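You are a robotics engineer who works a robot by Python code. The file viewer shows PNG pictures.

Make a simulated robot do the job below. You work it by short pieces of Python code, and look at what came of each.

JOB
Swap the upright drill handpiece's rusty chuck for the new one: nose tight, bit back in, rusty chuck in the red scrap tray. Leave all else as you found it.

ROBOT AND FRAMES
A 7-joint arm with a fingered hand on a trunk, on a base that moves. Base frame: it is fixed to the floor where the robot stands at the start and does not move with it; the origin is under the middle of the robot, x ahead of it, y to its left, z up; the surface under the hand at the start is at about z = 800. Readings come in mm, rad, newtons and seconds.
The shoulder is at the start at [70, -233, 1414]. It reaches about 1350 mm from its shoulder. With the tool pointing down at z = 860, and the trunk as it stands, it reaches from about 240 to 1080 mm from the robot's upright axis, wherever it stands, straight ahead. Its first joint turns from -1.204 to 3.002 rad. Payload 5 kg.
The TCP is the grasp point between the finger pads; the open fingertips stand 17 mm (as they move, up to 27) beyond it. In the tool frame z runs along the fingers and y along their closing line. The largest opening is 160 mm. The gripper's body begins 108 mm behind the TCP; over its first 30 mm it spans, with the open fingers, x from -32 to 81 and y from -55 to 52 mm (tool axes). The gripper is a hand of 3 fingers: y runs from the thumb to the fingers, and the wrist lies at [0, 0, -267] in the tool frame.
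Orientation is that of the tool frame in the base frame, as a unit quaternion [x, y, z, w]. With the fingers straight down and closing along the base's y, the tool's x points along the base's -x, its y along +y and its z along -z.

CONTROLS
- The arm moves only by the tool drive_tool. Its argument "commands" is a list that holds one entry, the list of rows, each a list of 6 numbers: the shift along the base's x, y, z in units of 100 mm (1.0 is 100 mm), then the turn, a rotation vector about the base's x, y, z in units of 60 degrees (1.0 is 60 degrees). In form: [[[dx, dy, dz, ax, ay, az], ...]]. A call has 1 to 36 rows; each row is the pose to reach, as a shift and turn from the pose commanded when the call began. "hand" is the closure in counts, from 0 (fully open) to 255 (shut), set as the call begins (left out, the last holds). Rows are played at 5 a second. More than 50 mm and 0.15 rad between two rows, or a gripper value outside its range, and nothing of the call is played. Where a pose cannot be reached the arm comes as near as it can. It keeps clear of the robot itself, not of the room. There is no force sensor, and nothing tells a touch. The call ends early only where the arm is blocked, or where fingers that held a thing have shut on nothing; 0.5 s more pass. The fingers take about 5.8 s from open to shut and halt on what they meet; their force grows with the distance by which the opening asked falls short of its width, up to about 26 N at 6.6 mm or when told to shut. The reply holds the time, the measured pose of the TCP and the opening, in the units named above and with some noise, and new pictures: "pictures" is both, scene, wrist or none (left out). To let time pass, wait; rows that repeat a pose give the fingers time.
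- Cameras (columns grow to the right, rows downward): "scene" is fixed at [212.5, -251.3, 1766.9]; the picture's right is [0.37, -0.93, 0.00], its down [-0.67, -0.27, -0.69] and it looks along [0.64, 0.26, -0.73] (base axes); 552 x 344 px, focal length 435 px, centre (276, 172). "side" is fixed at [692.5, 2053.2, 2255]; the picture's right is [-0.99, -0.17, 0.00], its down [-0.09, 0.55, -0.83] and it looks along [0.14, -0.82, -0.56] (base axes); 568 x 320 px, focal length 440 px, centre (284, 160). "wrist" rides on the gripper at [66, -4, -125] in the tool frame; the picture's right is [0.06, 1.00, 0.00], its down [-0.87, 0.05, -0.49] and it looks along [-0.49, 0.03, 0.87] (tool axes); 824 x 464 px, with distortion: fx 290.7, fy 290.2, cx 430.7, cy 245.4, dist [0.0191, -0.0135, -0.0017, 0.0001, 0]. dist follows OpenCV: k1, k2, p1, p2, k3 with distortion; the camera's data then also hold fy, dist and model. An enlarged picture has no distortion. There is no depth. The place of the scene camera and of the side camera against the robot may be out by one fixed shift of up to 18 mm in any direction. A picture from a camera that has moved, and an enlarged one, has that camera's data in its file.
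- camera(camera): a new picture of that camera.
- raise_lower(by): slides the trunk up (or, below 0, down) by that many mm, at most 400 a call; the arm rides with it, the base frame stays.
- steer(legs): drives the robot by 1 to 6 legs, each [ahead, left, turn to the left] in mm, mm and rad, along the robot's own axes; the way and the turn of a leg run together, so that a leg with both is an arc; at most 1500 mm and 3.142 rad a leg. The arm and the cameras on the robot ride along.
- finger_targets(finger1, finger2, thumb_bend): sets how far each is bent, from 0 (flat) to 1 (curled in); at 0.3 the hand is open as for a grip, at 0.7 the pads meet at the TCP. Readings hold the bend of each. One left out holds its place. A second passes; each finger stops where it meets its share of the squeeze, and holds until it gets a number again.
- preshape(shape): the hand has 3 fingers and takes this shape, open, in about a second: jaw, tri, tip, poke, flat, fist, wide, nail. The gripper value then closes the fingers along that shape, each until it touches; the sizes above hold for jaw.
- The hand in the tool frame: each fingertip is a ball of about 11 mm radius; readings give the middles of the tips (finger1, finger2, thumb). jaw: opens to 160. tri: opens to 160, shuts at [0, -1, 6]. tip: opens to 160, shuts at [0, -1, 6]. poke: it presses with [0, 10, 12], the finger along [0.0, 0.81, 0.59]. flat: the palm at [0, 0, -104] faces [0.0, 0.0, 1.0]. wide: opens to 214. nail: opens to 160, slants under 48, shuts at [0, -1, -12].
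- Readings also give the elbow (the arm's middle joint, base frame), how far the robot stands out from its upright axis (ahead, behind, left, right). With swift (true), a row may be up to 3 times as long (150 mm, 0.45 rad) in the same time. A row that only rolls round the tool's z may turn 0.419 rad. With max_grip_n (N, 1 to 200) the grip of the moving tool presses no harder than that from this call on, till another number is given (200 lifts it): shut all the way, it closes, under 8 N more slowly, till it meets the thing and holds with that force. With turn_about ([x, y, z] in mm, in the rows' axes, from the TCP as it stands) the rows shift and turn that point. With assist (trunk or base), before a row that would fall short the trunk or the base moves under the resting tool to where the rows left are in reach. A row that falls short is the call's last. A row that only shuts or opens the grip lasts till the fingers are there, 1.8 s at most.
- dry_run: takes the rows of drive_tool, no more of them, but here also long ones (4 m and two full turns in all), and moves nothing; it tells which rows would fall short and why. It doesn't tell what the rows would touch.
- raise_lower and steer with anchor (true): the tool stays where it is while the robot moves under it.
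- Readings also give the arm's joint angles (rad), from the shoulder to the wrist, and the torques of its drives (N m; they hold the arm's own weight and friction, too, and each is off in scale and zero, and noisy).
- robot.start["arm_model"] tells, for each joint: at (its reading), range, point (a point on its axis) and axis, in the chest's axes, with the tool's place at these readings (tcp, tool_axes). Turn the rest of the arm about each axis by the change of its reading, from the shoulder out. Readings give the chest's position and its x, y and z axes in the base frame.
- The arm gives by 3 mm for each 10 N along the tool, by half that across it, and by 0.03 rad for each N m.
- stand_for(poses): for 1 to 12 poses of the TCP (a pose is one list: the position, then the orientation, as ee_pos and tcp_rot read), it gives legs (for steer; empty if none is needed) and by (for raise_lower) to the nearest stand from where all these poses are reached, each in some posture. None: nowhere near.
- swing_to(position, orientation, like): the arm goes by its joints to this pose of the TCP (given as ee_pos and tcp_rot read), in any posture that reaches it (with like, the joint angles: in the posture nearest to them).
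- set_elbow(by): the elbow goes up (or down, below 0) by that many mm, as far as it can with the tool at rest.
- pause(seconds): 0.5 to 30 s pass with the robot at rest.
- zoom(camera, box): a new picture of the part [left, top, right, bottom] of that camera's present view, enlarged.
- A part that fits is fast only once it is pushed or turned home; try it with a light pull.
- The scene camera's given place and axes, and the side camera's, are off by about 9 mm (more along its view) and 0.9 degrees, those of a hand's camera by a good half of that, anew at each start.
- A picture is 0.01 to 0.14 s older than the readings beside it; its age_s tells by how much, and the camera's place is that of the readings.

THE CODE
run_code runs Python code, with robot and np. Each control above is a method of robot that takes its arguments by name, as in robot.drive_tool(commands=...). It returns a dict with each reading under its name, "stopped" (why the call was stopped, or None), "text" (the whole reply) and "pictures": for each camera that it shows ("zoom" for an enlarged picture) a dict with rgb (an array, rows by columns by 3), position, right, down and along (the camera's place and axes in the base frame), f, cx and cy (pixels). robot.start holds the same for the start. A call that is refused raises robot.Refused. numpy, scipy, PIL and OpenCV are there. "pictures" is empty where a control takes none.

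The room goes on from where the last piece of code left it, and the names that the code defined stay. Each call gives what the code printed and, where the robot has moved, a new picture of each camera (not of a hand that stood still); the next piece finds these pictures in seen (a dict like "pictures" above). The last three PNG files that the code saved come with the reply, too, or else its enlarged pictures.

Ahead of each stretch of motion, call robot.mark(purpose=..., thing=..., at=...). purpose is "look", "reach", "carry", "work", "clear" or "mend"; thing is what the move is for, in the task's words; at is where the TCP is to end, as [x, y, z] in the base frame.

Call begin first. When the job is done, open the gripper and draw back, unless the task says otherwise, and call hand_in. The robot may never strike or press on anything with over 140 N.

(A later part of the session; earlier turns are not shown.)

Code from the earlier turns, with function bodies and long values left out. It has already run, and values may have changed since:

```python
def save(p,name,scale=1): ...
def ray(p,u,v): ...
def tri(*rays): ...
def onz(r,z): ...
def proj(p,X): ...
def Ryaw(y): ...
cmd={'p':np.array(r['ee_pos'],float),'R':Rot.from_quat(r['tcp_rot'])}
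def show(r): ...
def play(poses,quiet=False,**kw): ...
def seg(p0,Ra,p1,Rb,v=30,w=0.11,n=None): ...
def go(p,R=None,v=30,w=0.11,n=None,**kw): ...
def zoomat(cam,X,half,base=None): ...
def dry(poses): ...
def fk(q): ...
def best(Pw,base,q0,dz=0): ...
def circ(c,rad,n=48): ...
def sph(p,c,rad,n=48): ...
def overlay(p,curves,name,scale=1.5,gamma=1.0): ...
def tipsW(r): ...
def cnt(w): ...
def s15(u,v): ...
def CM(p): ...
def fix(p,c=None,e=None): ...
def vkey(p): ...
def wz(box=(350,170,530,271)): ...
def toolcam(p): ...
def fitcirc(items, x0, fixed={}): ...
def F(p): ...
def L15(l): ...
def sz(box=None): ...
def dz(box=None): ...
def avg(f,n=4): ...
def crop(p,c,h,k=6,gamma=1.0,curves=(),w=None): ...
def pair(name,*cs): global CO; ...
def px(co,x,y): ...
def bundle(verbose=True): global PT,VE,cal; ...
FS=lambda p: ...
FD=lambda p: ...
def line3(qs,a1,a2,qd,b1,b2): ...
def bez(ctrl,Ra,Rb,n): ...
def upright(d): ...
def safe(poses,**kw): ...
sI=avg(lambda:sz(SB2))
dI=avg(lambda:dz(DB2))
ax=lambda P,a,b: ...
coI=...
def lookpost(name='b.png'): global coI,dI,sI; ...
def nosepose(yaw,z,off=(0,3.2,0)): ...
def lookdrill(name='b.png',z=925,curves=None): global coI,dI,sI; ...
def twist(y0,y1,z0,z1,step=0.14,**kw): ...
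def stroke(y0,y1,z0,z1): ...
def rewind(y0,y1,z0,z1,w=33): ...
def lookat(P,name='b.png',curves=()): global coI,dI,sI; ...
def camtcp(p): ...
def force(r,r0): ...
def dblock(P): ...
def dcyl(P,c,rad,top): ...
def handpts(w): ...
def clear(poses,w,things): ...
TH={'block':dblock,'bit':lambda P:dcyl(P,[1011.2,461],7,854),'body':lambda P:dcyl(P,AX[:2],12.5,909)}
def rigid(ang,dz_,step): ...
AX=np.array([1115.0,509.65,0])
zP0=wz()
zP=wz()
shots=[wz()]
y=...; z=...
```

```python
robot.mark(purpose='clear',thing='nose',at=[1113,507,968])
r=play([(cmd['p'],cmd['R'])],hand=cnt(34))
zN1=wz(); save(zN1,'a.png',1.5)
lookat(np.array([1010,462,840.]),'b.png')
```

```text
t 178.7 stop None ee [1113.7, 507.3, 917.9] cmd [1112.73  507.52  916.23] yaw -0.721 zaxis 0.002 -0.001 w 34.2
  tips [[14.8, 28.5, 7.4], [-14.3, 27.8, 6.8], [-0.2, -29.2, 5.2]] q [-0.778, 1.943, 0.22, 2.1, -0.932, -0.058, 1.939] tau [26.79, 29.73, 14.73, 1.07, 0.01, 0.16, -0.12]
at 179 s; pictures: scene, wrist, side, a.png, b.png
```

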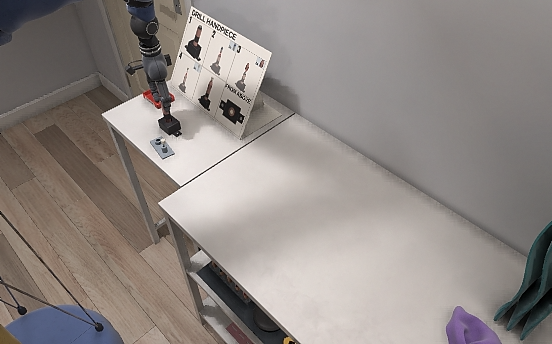

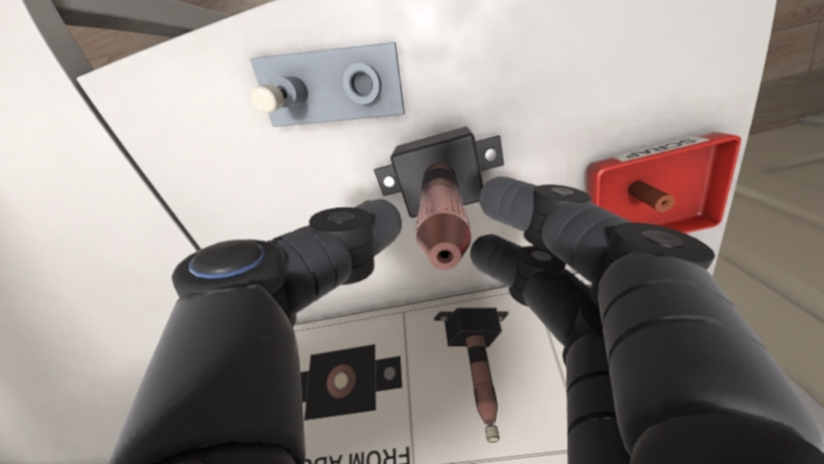

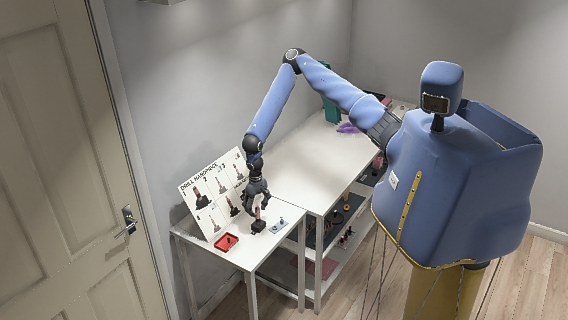

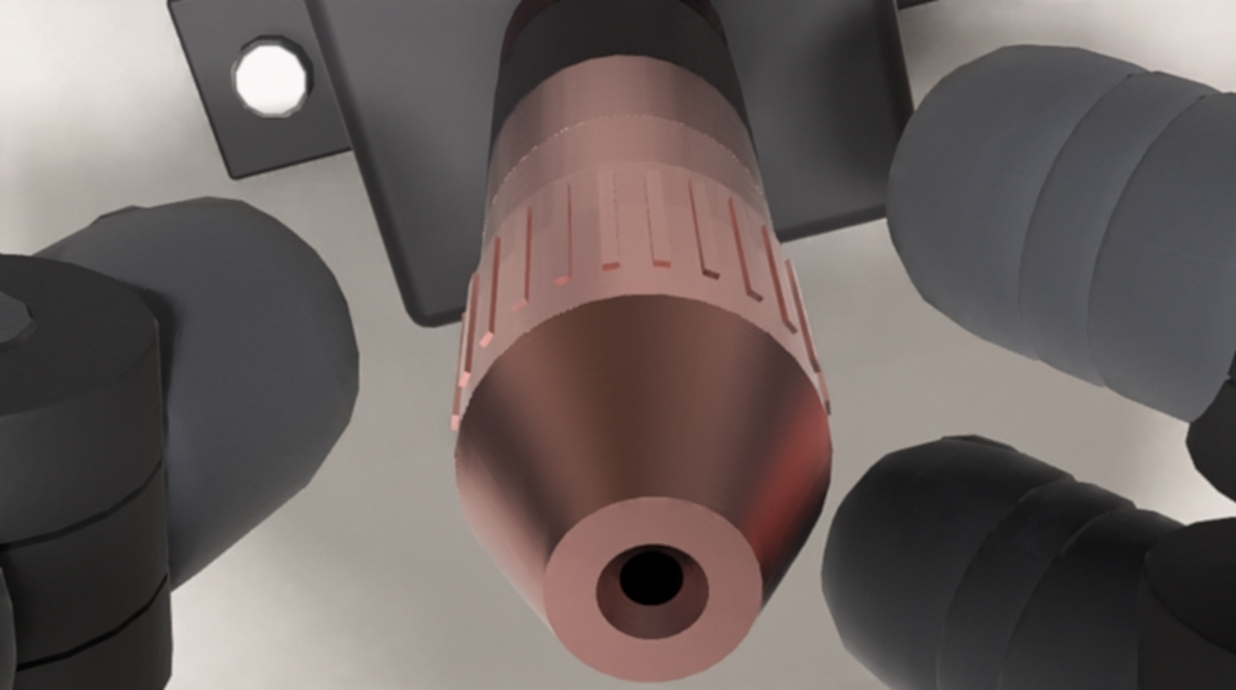

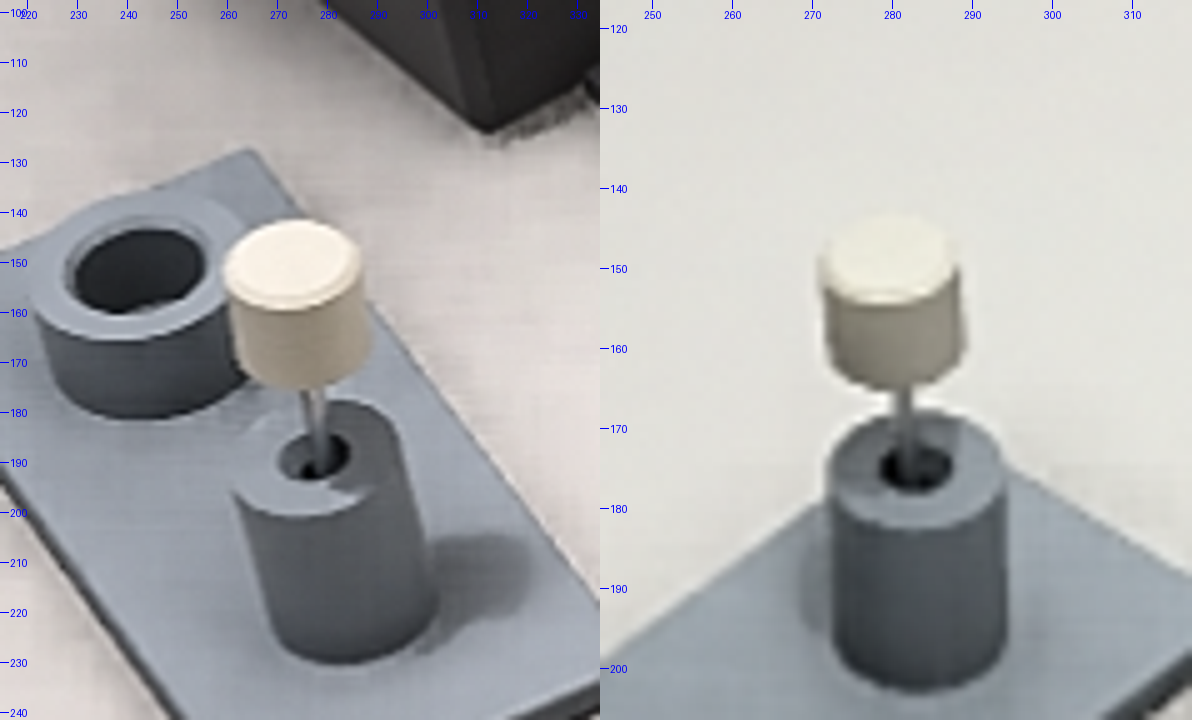

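```python
BT=tri(ray(FS(sI),*px(coI,293,262)),ray(FD(dI),*px(coI,888,256))); BS=tri(ray(FS(sI),*px(coI,323,458)),ray(FD(dI),*px(coI,909,467))); print(BT,BS)
BT=BT[0]; db=(BT-BS[0])/(BT-BS[0])[2]; print(db)
R7=upright(db).inv()*Ryaw(-1.5)
p1=BT-R7.apply([-7.6,2.0,-0.2])+[-0.6,0,-0.4]
robot.mark(purpose='reach',thing='bit',at=[float(x) for x in p1])
p0=cmd['p'].copy(); up=p0+[0,0,48]; ph=p1+24*db
poses=[(p0+[0,0,h],cmd['R']) for h in (6,24,48)]+bez([up,up+[0,0,18],[1040,478,975],ph+[0,0,60],ph],cmd['R'],R7,11)
m=clear(poses[2:],34,{'nose':lambda P:dcyl(P,AX[:2],7,941),'body':TH['body']}); print(m); assert min(m.values())>8
r=safe(poses); r13=r
z13=wz(); save(z13,'a.png',1.5); print(camtcp(z13))
```

```text
(array([1011.29,  460.98,  853.49]), [0.09466926024435901, 0.09466926024441637]) (array([1009.47,  462.18,  826.67]), [0.25753100158829634, 0.2575310015883543])
[ 0.07 -0.04  1.  ]
{'nose': 13.5, 'body': 13.8}
t 182.7 stop None ee [1009.3, 467.2, 877.9] cmd [1009.79  467.36  877.4 ] yaw -1.496 zaxis -0.069 0.043 w 34.1
  tips [[14.8, 27.9, 6.2], [-14.3, 27.8, 6.8], [-0.2, -29.2, 5.2]] q [-0.353, 1.548, -0.079, 2.201, -1.222, -0.192, 2.595] tau [16.12, 39.66, 15.51, 5.83, -0.07, 0.21, -0.07]
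[1009.01  467.    877.41]
at 183 s; pictures: scene, wrist, side, a.png
```

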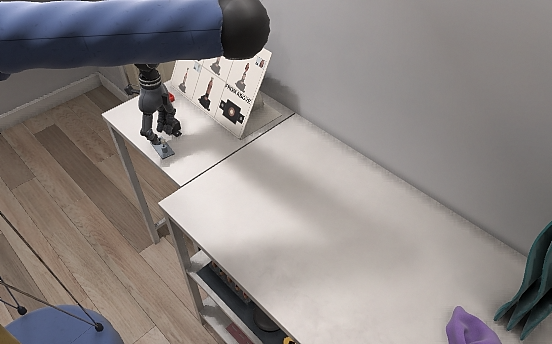

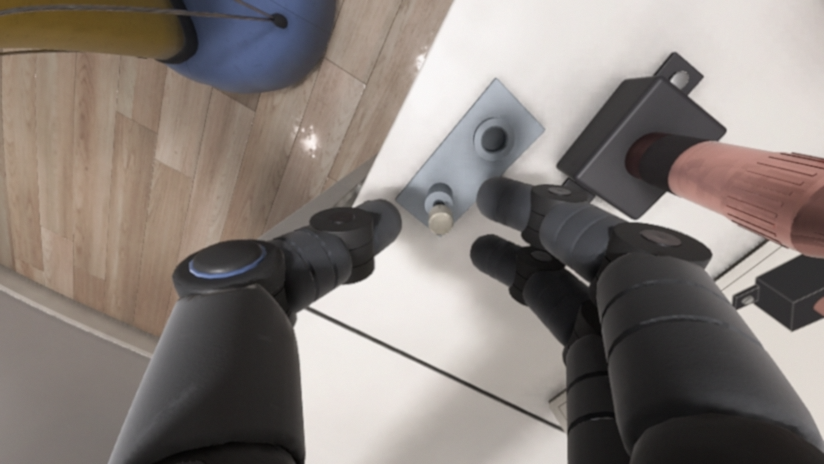

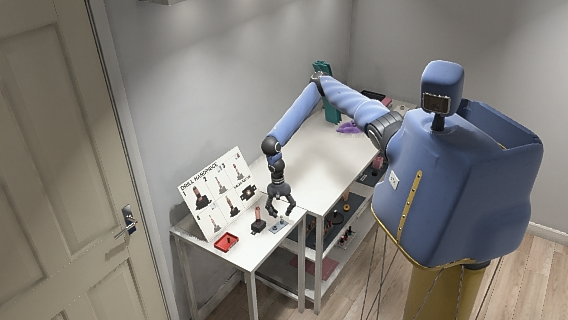

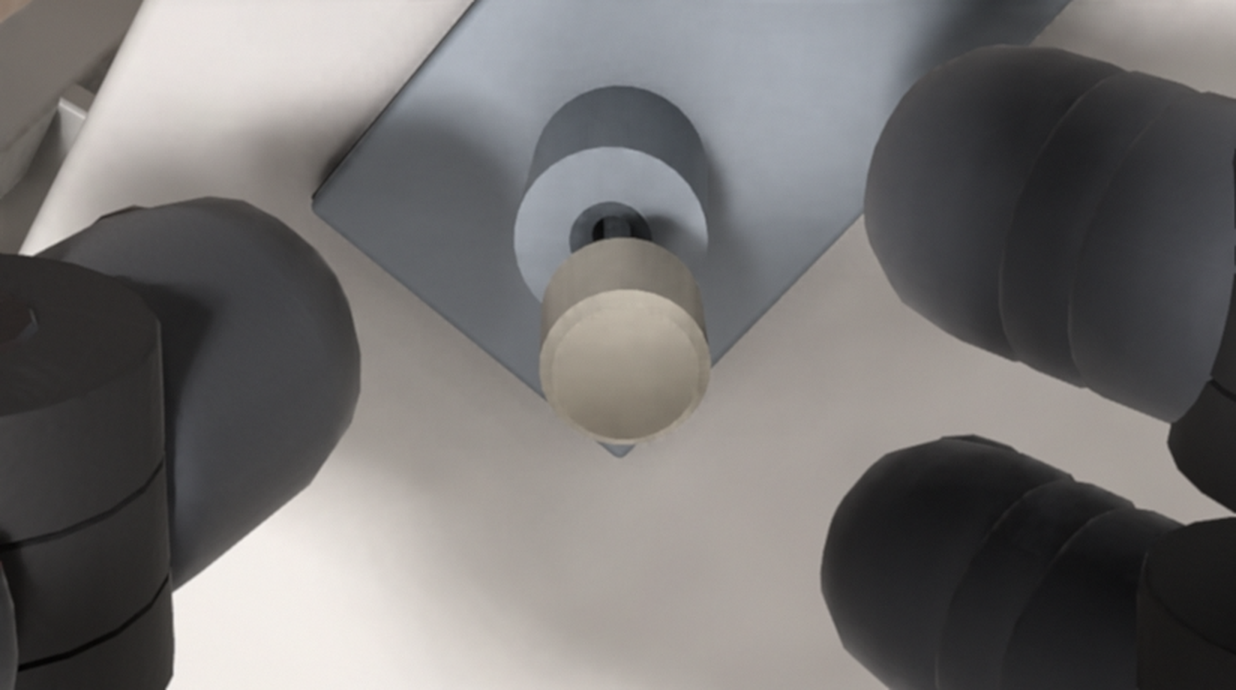

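```python
c=onz(ray(toolcam(z13),*s15(625.5,372)),23.7); print(c)
p1=cmd['p']+cmd['R'].apply([c[0]+7.9,c[1]-2.1,24.0])
r=go(p1,n=4,hand=cnt(20)); r14=r
z14=wz(); save(z14,'a.png',1.5); print(camtcp(z14))
```

```text
[-8.49  3.04 23.7 ]
t 184.0 stop None ee [1009.4, 467.5, 855.6] cmd [1009.14  467.9   853.38] yaw -1.496 zaxis -0.069 0.043 w 18.4
  tips [[14.6, 19.6, 6.4], [-14.8, 20.1, 7.2], [0.0, -20.9, 5.0]] q [-0.223, 1.48, -0.204, 2.169, -1.257, -0.236, 2.564] tau [15.86, 41.33, 16.2, 6.42, -0.14, 0.22, -0.02]
[1009.89  468.61  853.14]
at 184 s; pictures: scene, wrist, side, a.png
```

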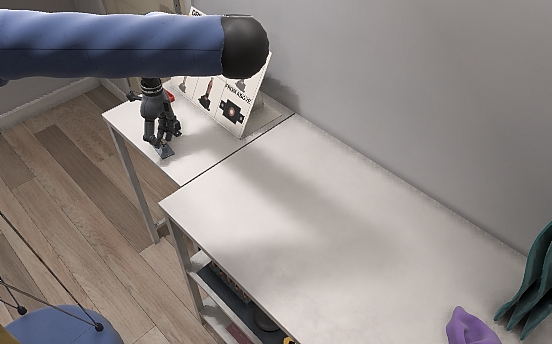

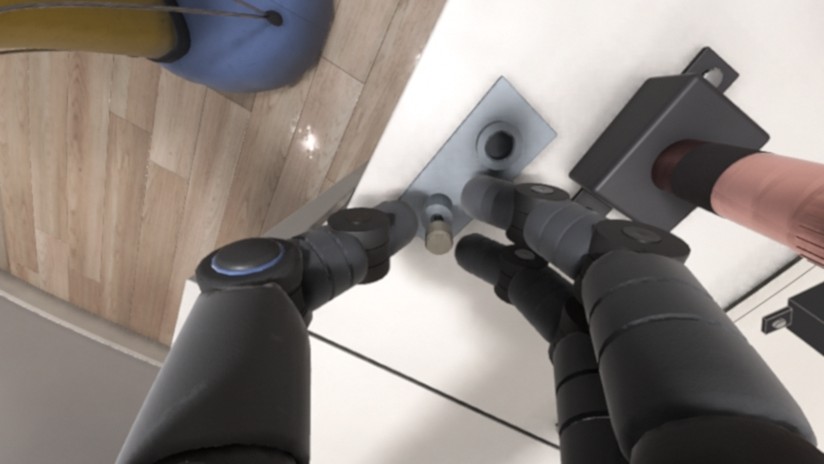

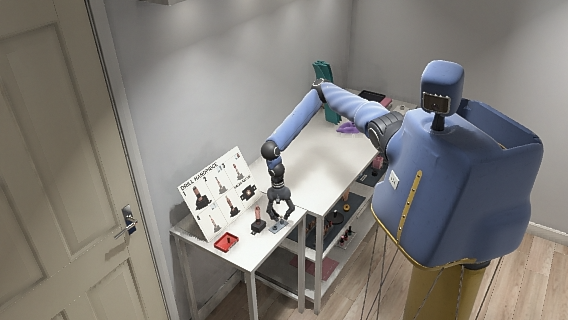

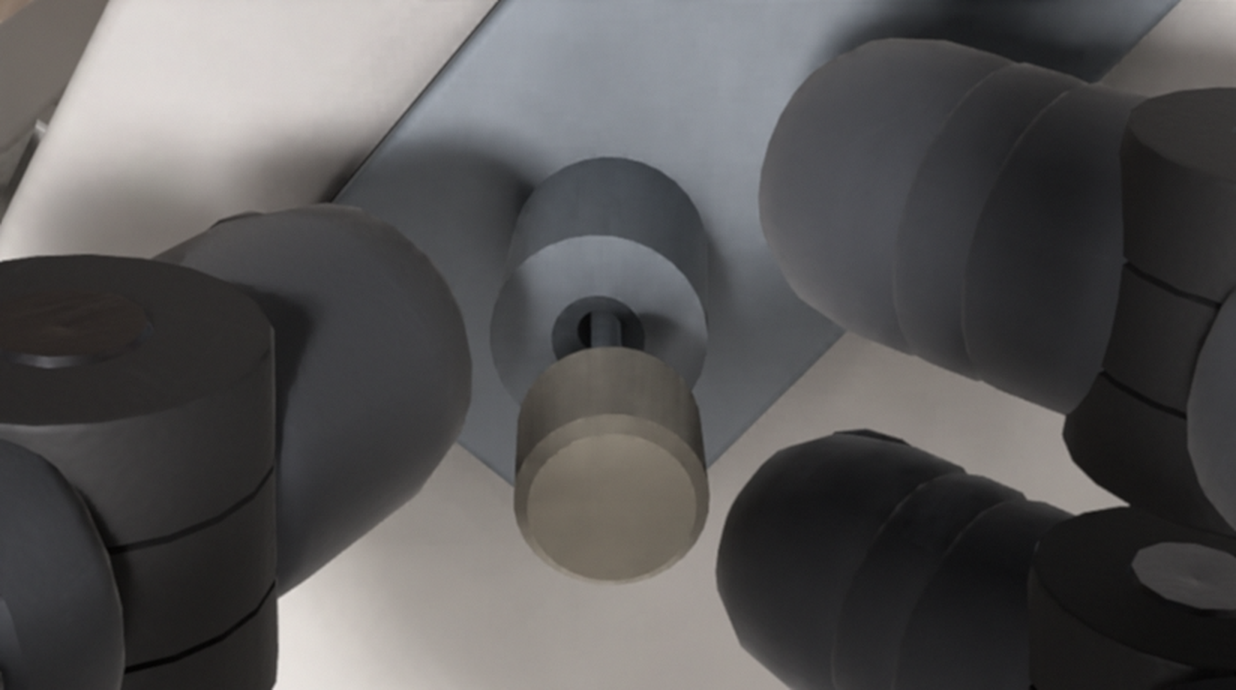

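```python
print(onz(ray(toolcam(z14),*s15(612,507)),0.3))
r=play([(cmd['p'],cmd['R'])],hand=255,max_grip_n=9); r15=r; print(force(r,r14))
z15=wz(); overlay(z15,[],'a.png',gamma=0.7); lookat(np.array([1010,462,840.]),'b.png')
```

```text
[-8.05  1.37  0.3 ]
t 185.7 stop None ee [1009.9, 467.5, 855.2] cmd [1009.14  467.9   853.38] yaw -1.496 zaxis -0.069 0.043 w 4.2
  tips [[15.2, 4.0, 3.7], [-15.2, 13.3, 6.0], [0.4, -13.7, 4.4]] q [-0.222, 1.478, -0.204, 2.168, -1.26, -0.237, 2.562] tau [16.05, 41.68, 16.12, 6.08, 0.0, 0.16, -0.05]
[0.17 0.43 0.48]
at 186 s; pictures: scene, wrist, side, a.png, b.png
```

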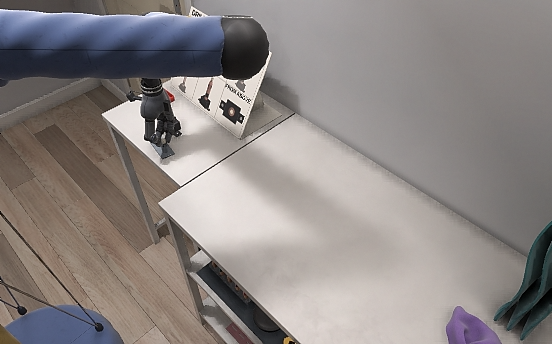

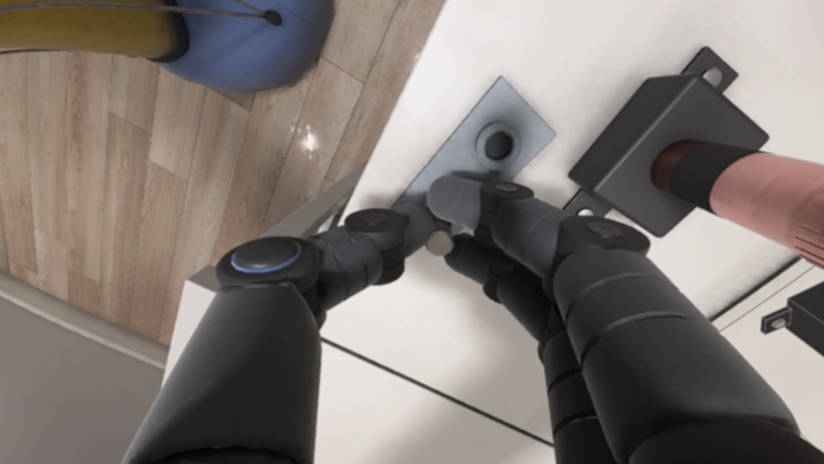

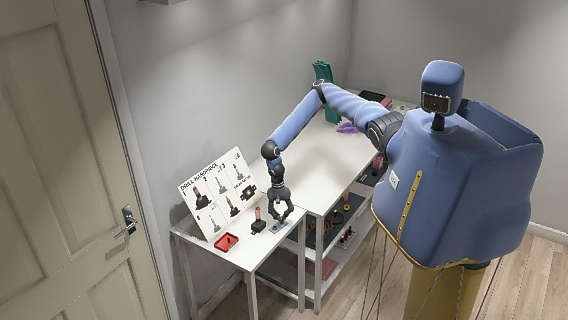

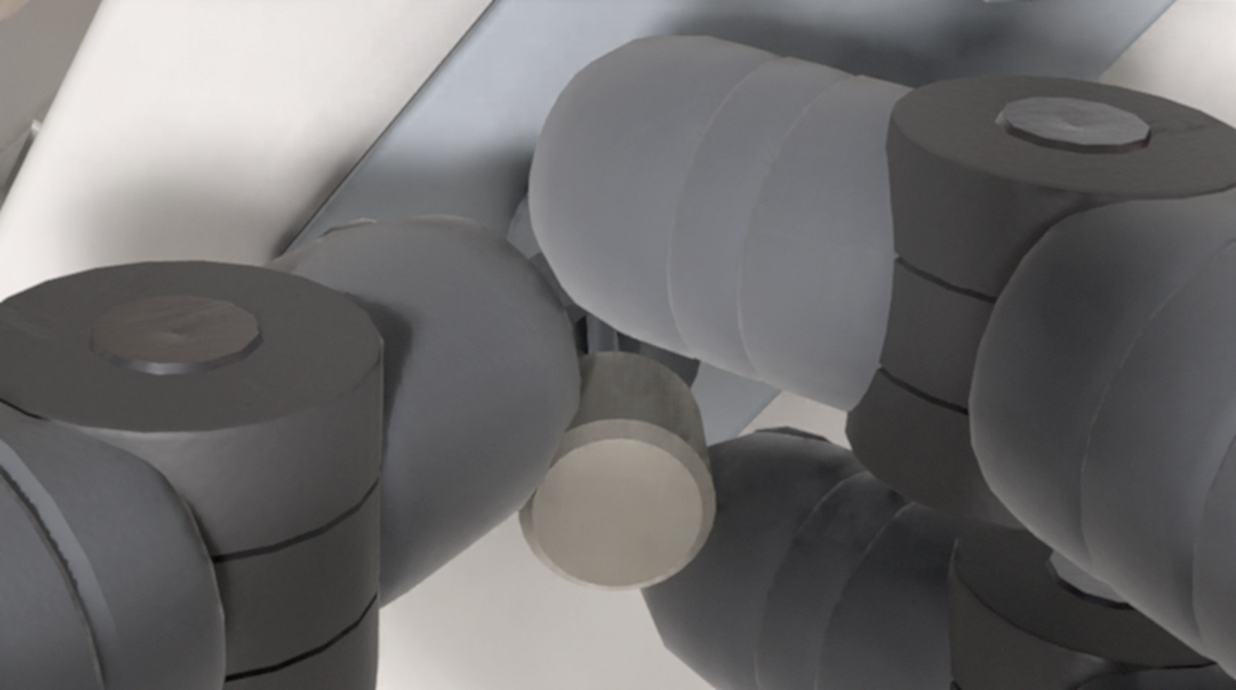

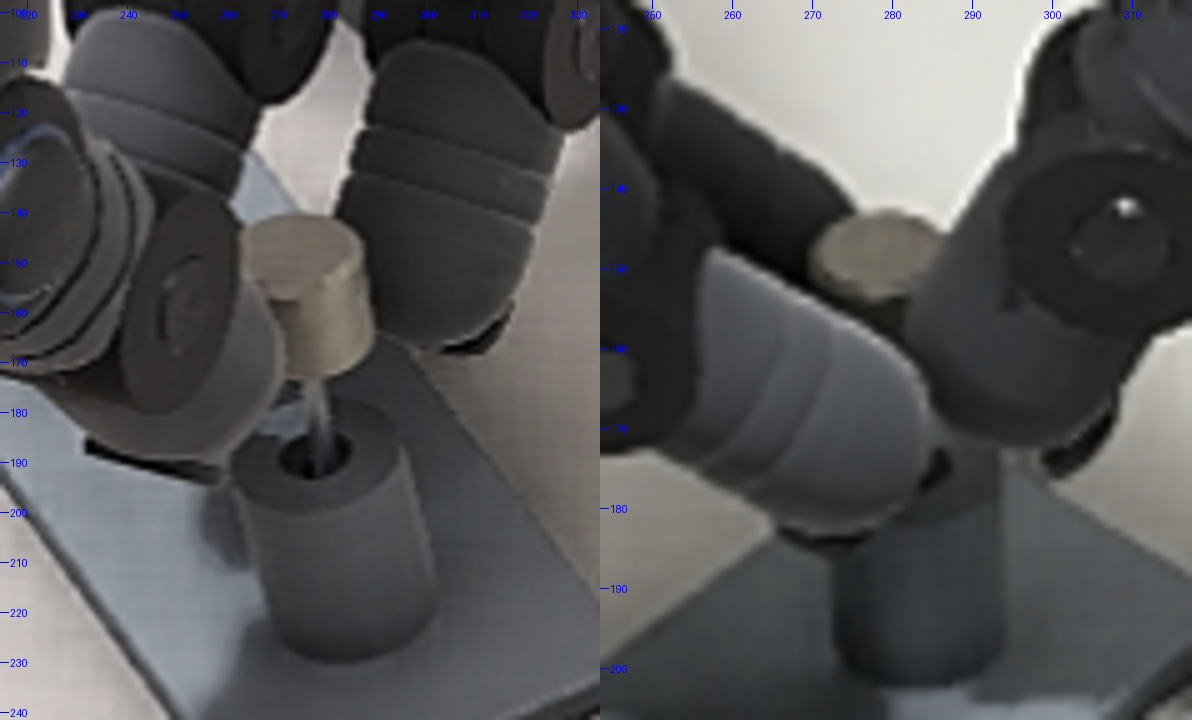

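```python
NH=np.array([1115.1,509.95,940.6])
R8=Ryaw(-1.5); tipT=np.array([-8.0,1.6,48.3]); p1=NH+[0,0,8]-R8.apply(tipT)+[-0.5,0,-0.7]
robot.mark(purpose='carry',thing='bit',at=[float(p1[0]),float(p1[1]),958])
p0=cmd['p'].copy(); up=p0+34*db
poses=[(p0+h*db,cmd['R']) for h in (3,9,19,34)]+bez([up,up+[0,0,60],[1050,490,1015],p1+[-15,0,25],p1],cmd['R'],R8,13)
mb=min(dcyl(np.array([p+R.apply(tipT)]),AX[:2],14,941).min() for p,R in poses); print(mb); assert mb>5
r=safe(poses); r16=r
z16=wz(); overlay(z16,[],'a.png',gamma=0.7); lookdrill(z=966,curves=[ax(NH,0,60)[::2]])
```

```text
6.899999999999977
t 189.6 stop None ee [1113.9, 518.9, 997.2] cmd [1112.44  517.82  996.2 ] yaw -1.501 zaxis -0.001 -0.001 w 3.5
  tips [[15.2, 4.0, 3.7], [-15.3, 14.4, 7.6], [-0.5, -13.1, 4.0]] q [-0.59, 1.948, 0.201, 2.154, -1.058, 0.035, 2.763] tau [26.29, 34.0, 15.85, -0.35, 0.02, 0.19, -0.01]
at 190 s; pictures: scene, wrist, side, a.png, b.png
```

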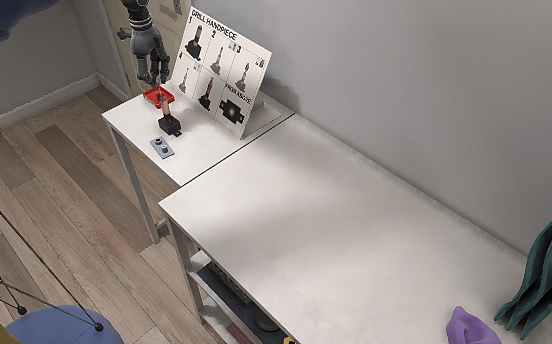

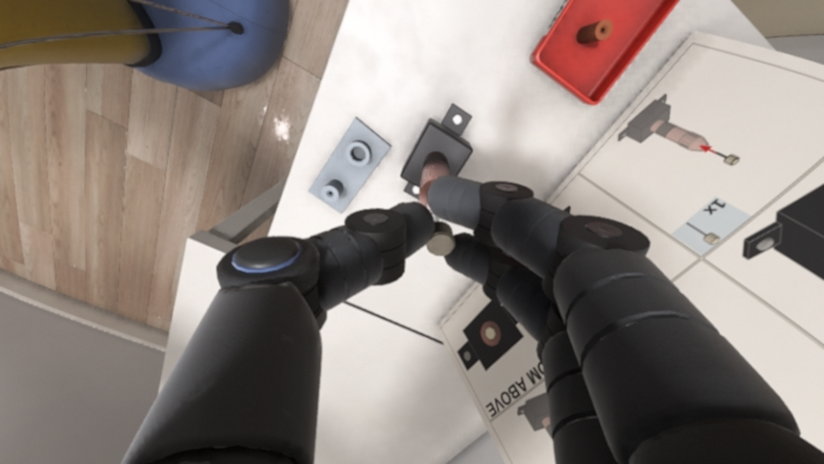

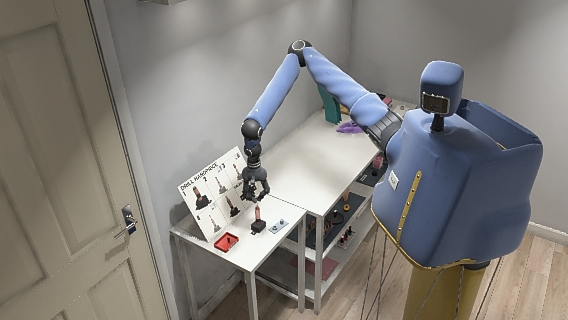

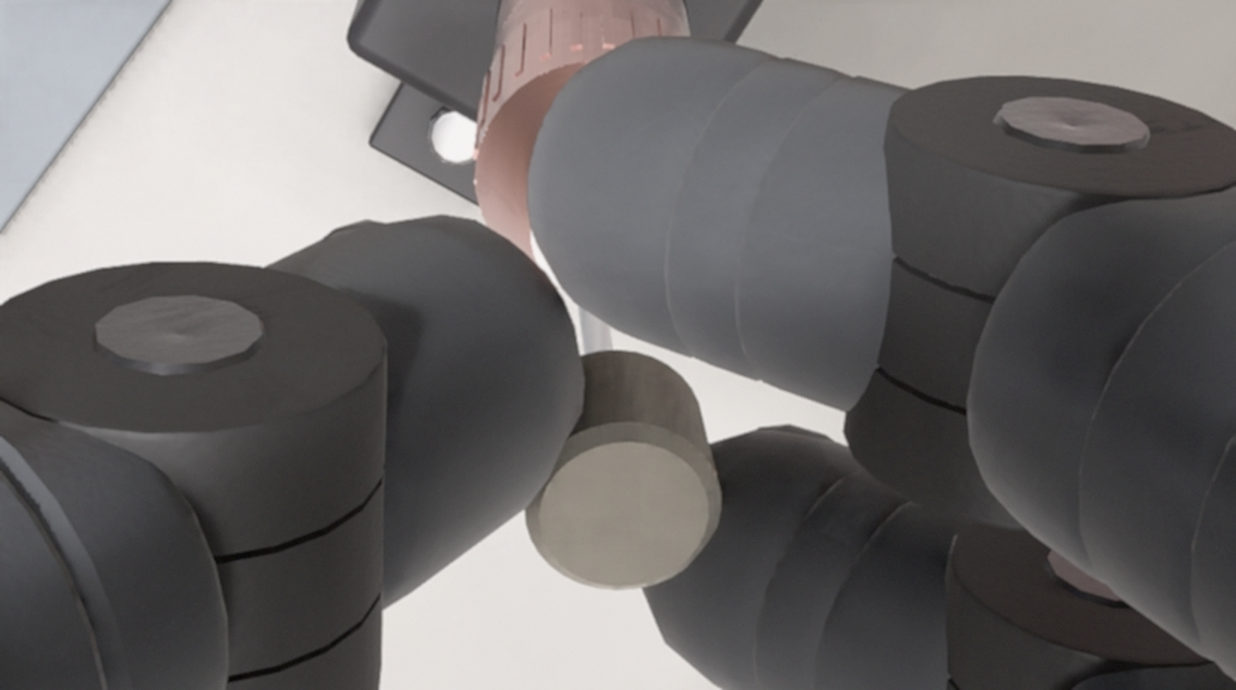

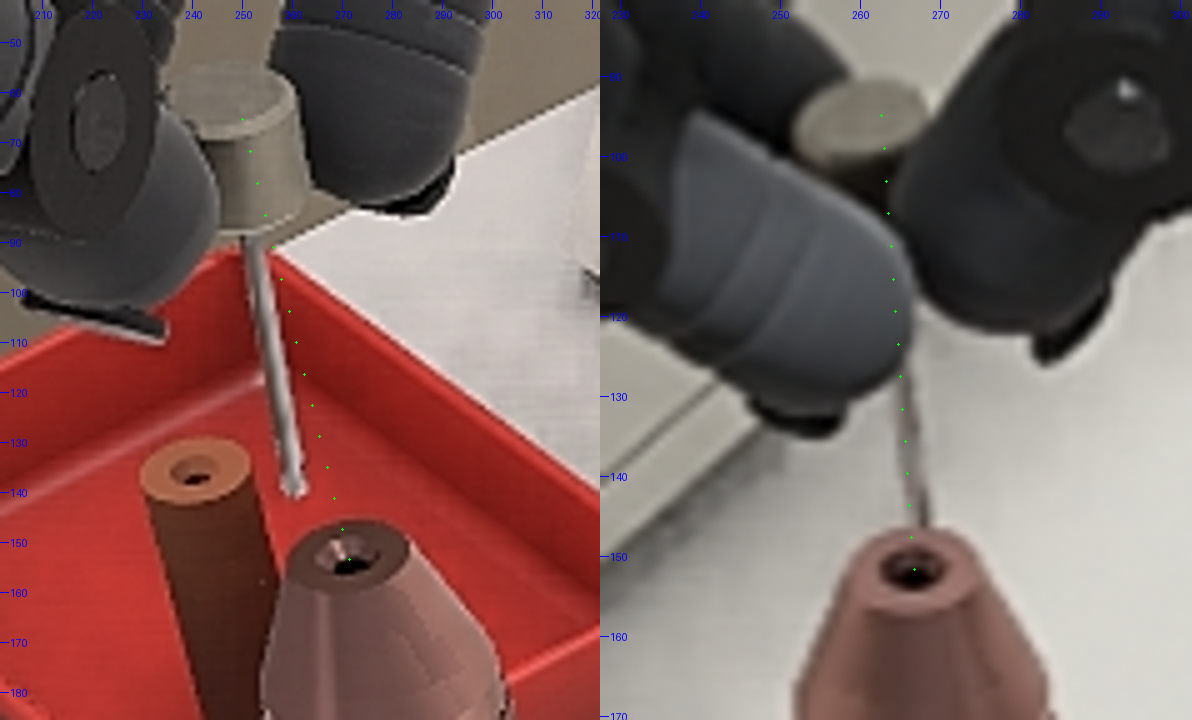

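```python
NH=tri(ray(FS(sI),*px(coI,348,556)),ray(FD(dI),*px(coI,914,569))); print('hole',NH); NH=NH[0]
tip=tri(ray(FS(sI),*px(coI,294,491)),ray(FD(dI),*px(coI,919,522))); print('tip',tip)
hd=tri(ray(FS(sI),*px(coI,226,96)),ray(FD(dI),*px(coI,862,118))); print('head',hd)
d1=line3(FS(sI),px(coI,294,491),px(coI,253,242),FD(dI),px(coI,919,522),px(coI,902,385)); d2_=(hd[0]-tip[0])/(hd[0]-tip[0])[2]; print(d1,d2_)
tipT=cmd['R'].inv().apply(tip[0]-cmd['p'])
R9=upright(0.3*d1+0.7*d2_)*cmd['R']
r=go(NH+[0,0,2.5]-R9.apply(tipT),R9,n=3); r17=r
lookdrill(z=960,curves=[ax(NH,0,60)[::2]])
```

```text
hole (array([1115.12,  510.11,  940.91]), [0.05879424011929679, 0.0587942401193152])
tip (array([1113.3 ,  513.55,  949.75]), [0.005708620364894245, 0.005708620364802397])
head (array([1116.38,  512.34,  998.  ]), [0.058173828834805125, 0.05817382883450908])
[ 0.05 -0.04  1.  ] [ 0.06 -0.03  1.  ]
t 191.4 stop None ee [1111.0, 516.0, 989.8] cmd [1111.42  515.73  989.58] yaw -1.503 zaxis 0.058 -0.029 w 2.6
  tips [[15.2, 4.0, 3.7], [-15.3, 14.4, 7.6], [0.0, -13.8, 4.0]] q [-0.6, 1.951, 0.194, 2.189, -1.052, -0.054, 2.796] tau [26.17, 32.71, 15.33, 0.64, -0.2, 0.01, -0.02]
at 191 s; pictures: scene, wrist, side, b.png
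```

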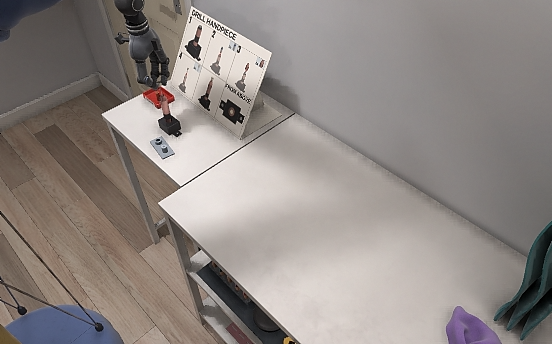

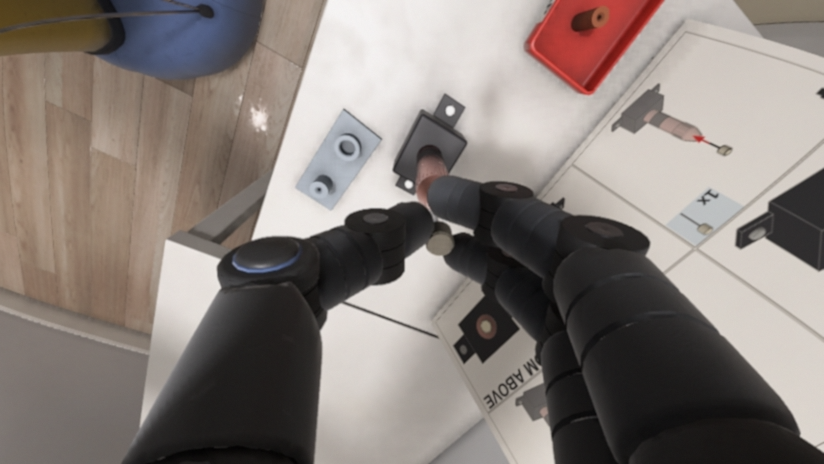

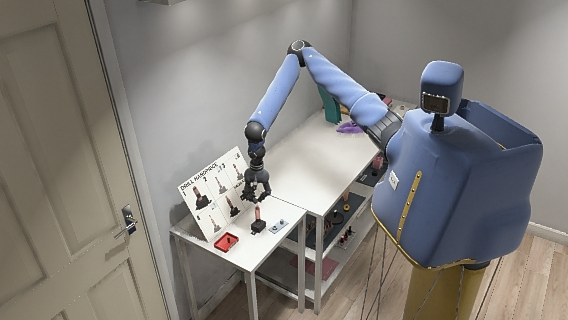

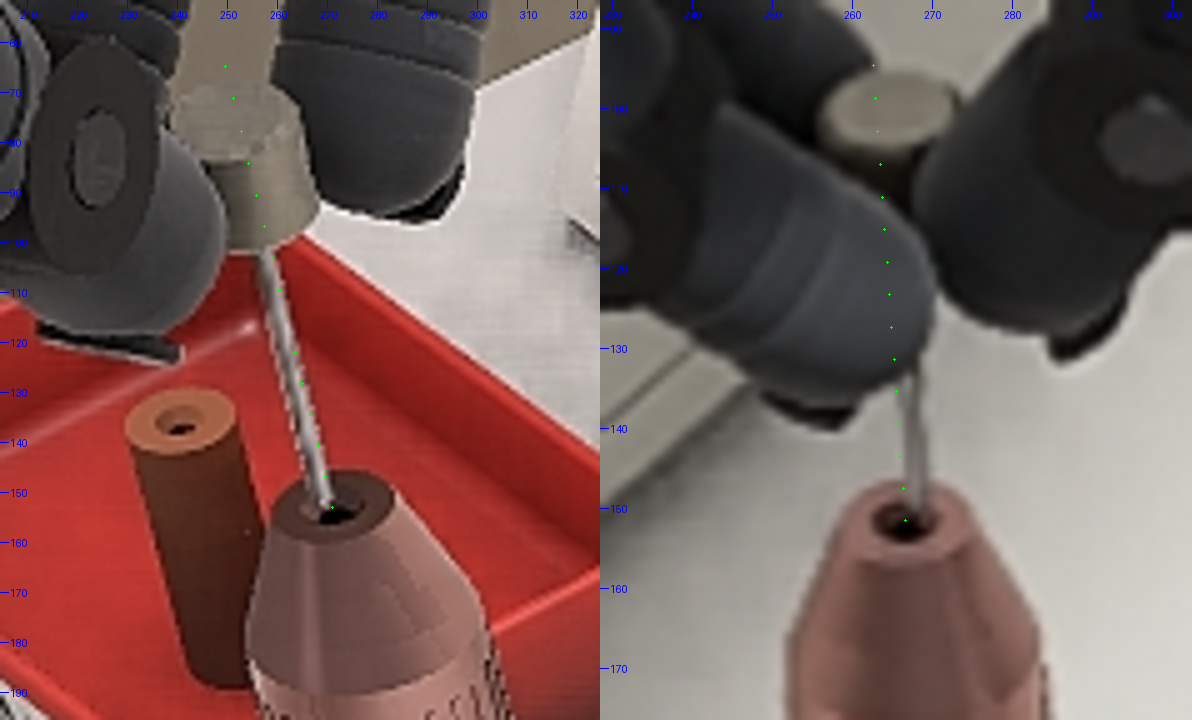

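```python
tip=tri(ray(FS(sI),*px(coI,324,504)),ray(FD(dI),*px(coI,919,512))); print('tip',tip)
hd=tri(ray(FS(sI),*px(coI,236,115)),ray(FD(dI),*px(coI,888,108))); print('head',hd)
e=NH-(0.7*tip[0]+0.3*hd[0]); e[2]=0; print(e)
p0=cmd['p']+e
r=play([(p0-[0,0,h],cmd['R']) for h in (0,2,6,11,15,18,21,23)]); r18=r; print(force(r,r17))
z18=wz(); overlay(z18,[],'a.png',gamma=0.7); lookdrill(z=950,curves=[ax(NH,0,40)[::2]])
```

```text
tip (array([1113.75,  510.06,  942.14]), [0.041924601884234566, 0.04192460188406732])
head (array([1114.16,  509.5 ,  991.51]), [0.06680638440228452, 0.0668063844023228])
[1.24 0.21 0.  ]
t 193.4 stop None ee [1113.7, 516.1, 966.4] cmd [1112.66  515.94  966.58] yaw -1.502 zaxis 0.056 -0.033 w 2.6
  tips [[15.2, 4.0, 3.7], [-15.3, 14.4, 7.6], [0.0, -13.8, 4.0]] q [-0.668, 1.958, 0.206, 2.171, -1.009, -0.082, 2.789] tau [27.22, 31.31, 15.1, 0.69, -0.05, 0.01, -0.07]
[0.39 0.14 0.64]
at 193 s; pictures: scene, wrist, side, a.png, b.png
```

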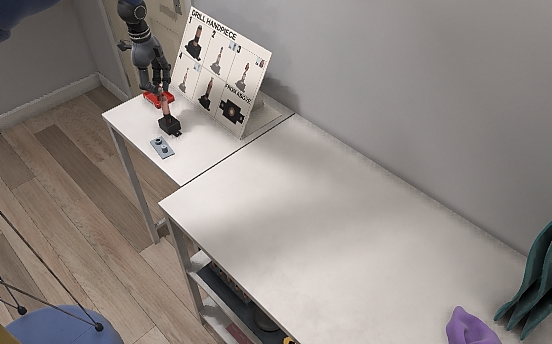

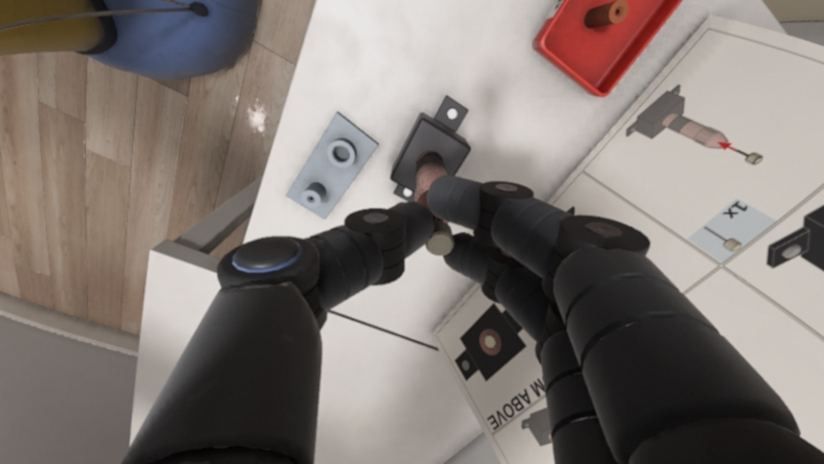

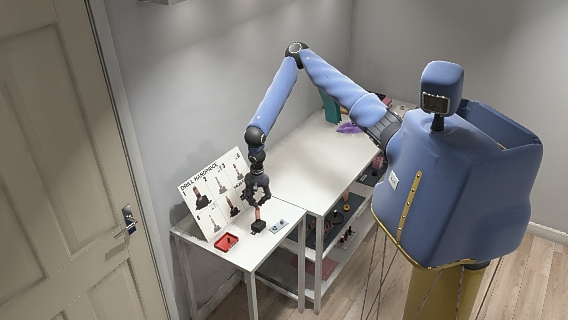

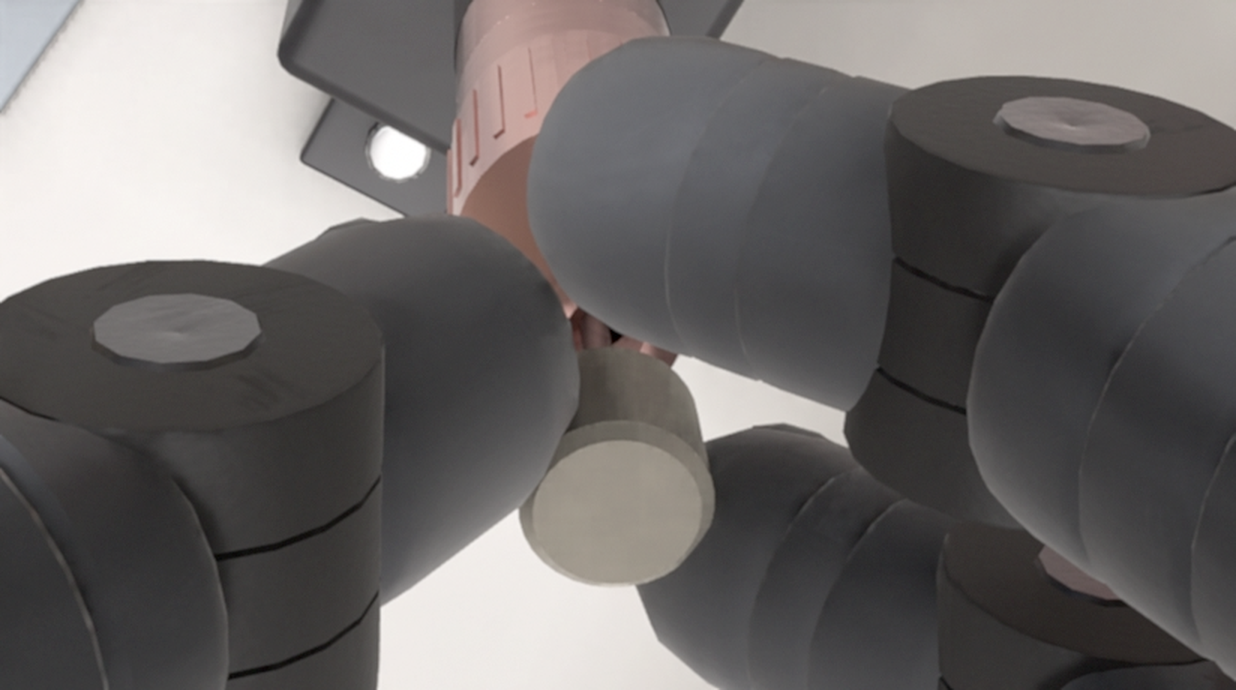

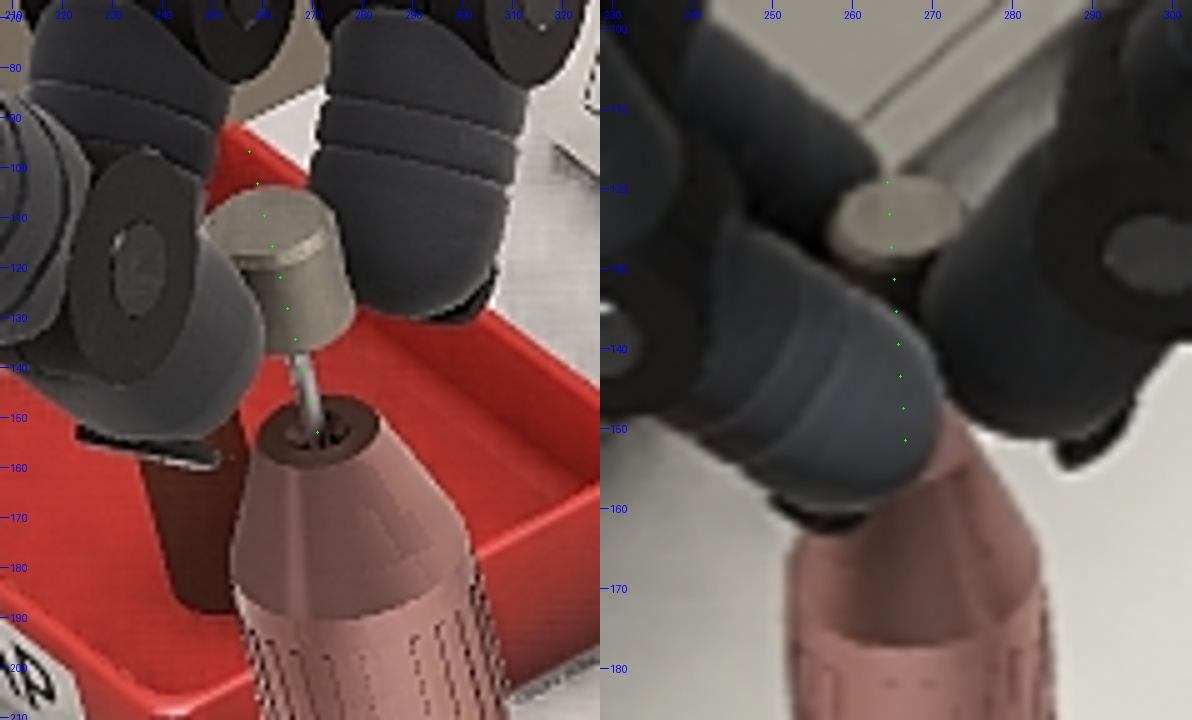

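```python
robot.mark(purpose='work',thing='bit',at=[float(x) for x in cmd['p']-[0,0,11]])
p0=cmd['p']+[0.4,0.2,0]
r=play([(p0-[0,0,h],cmd['R']) for h in (2,5,8,10,11.2)]); r19=r; print(force(r,r18),camtcp(wz()))
z19=wz(); pair('a.png',crop(z18,(415,310),110,3,w=100,gamma=0.7),crop(z19,(415,310),110,3,w=100,gamma=0.7)); lookdrill(z=945,curves=[circ([NH[0],NH[1],958.2],7,24)])
```

```text
t 194.8 stop None ee [1113.7, 516.2, 957.7] cmd [1113.06  516.14  955.38] yaw -1.502 zaxis 0.058 -0.032 w 2.6
  tips [[15.2, 4.0, 3.7], [-15.3, 14.4, 7.6], [-0.3, -13.5, 4.4]] q [-0.696, 1.963, 0.211, 2.162, -0.99, -0.091, 2.786] tau [24.65, 29.7, 13.82, 1.56, 0.04, 0.01, -0.03]
[ 0.32 -0.07  4.9 ] [1113.4   517.86  957.87]
at 195 s; pictures: scene, wrist, side, a.png, b.png
```

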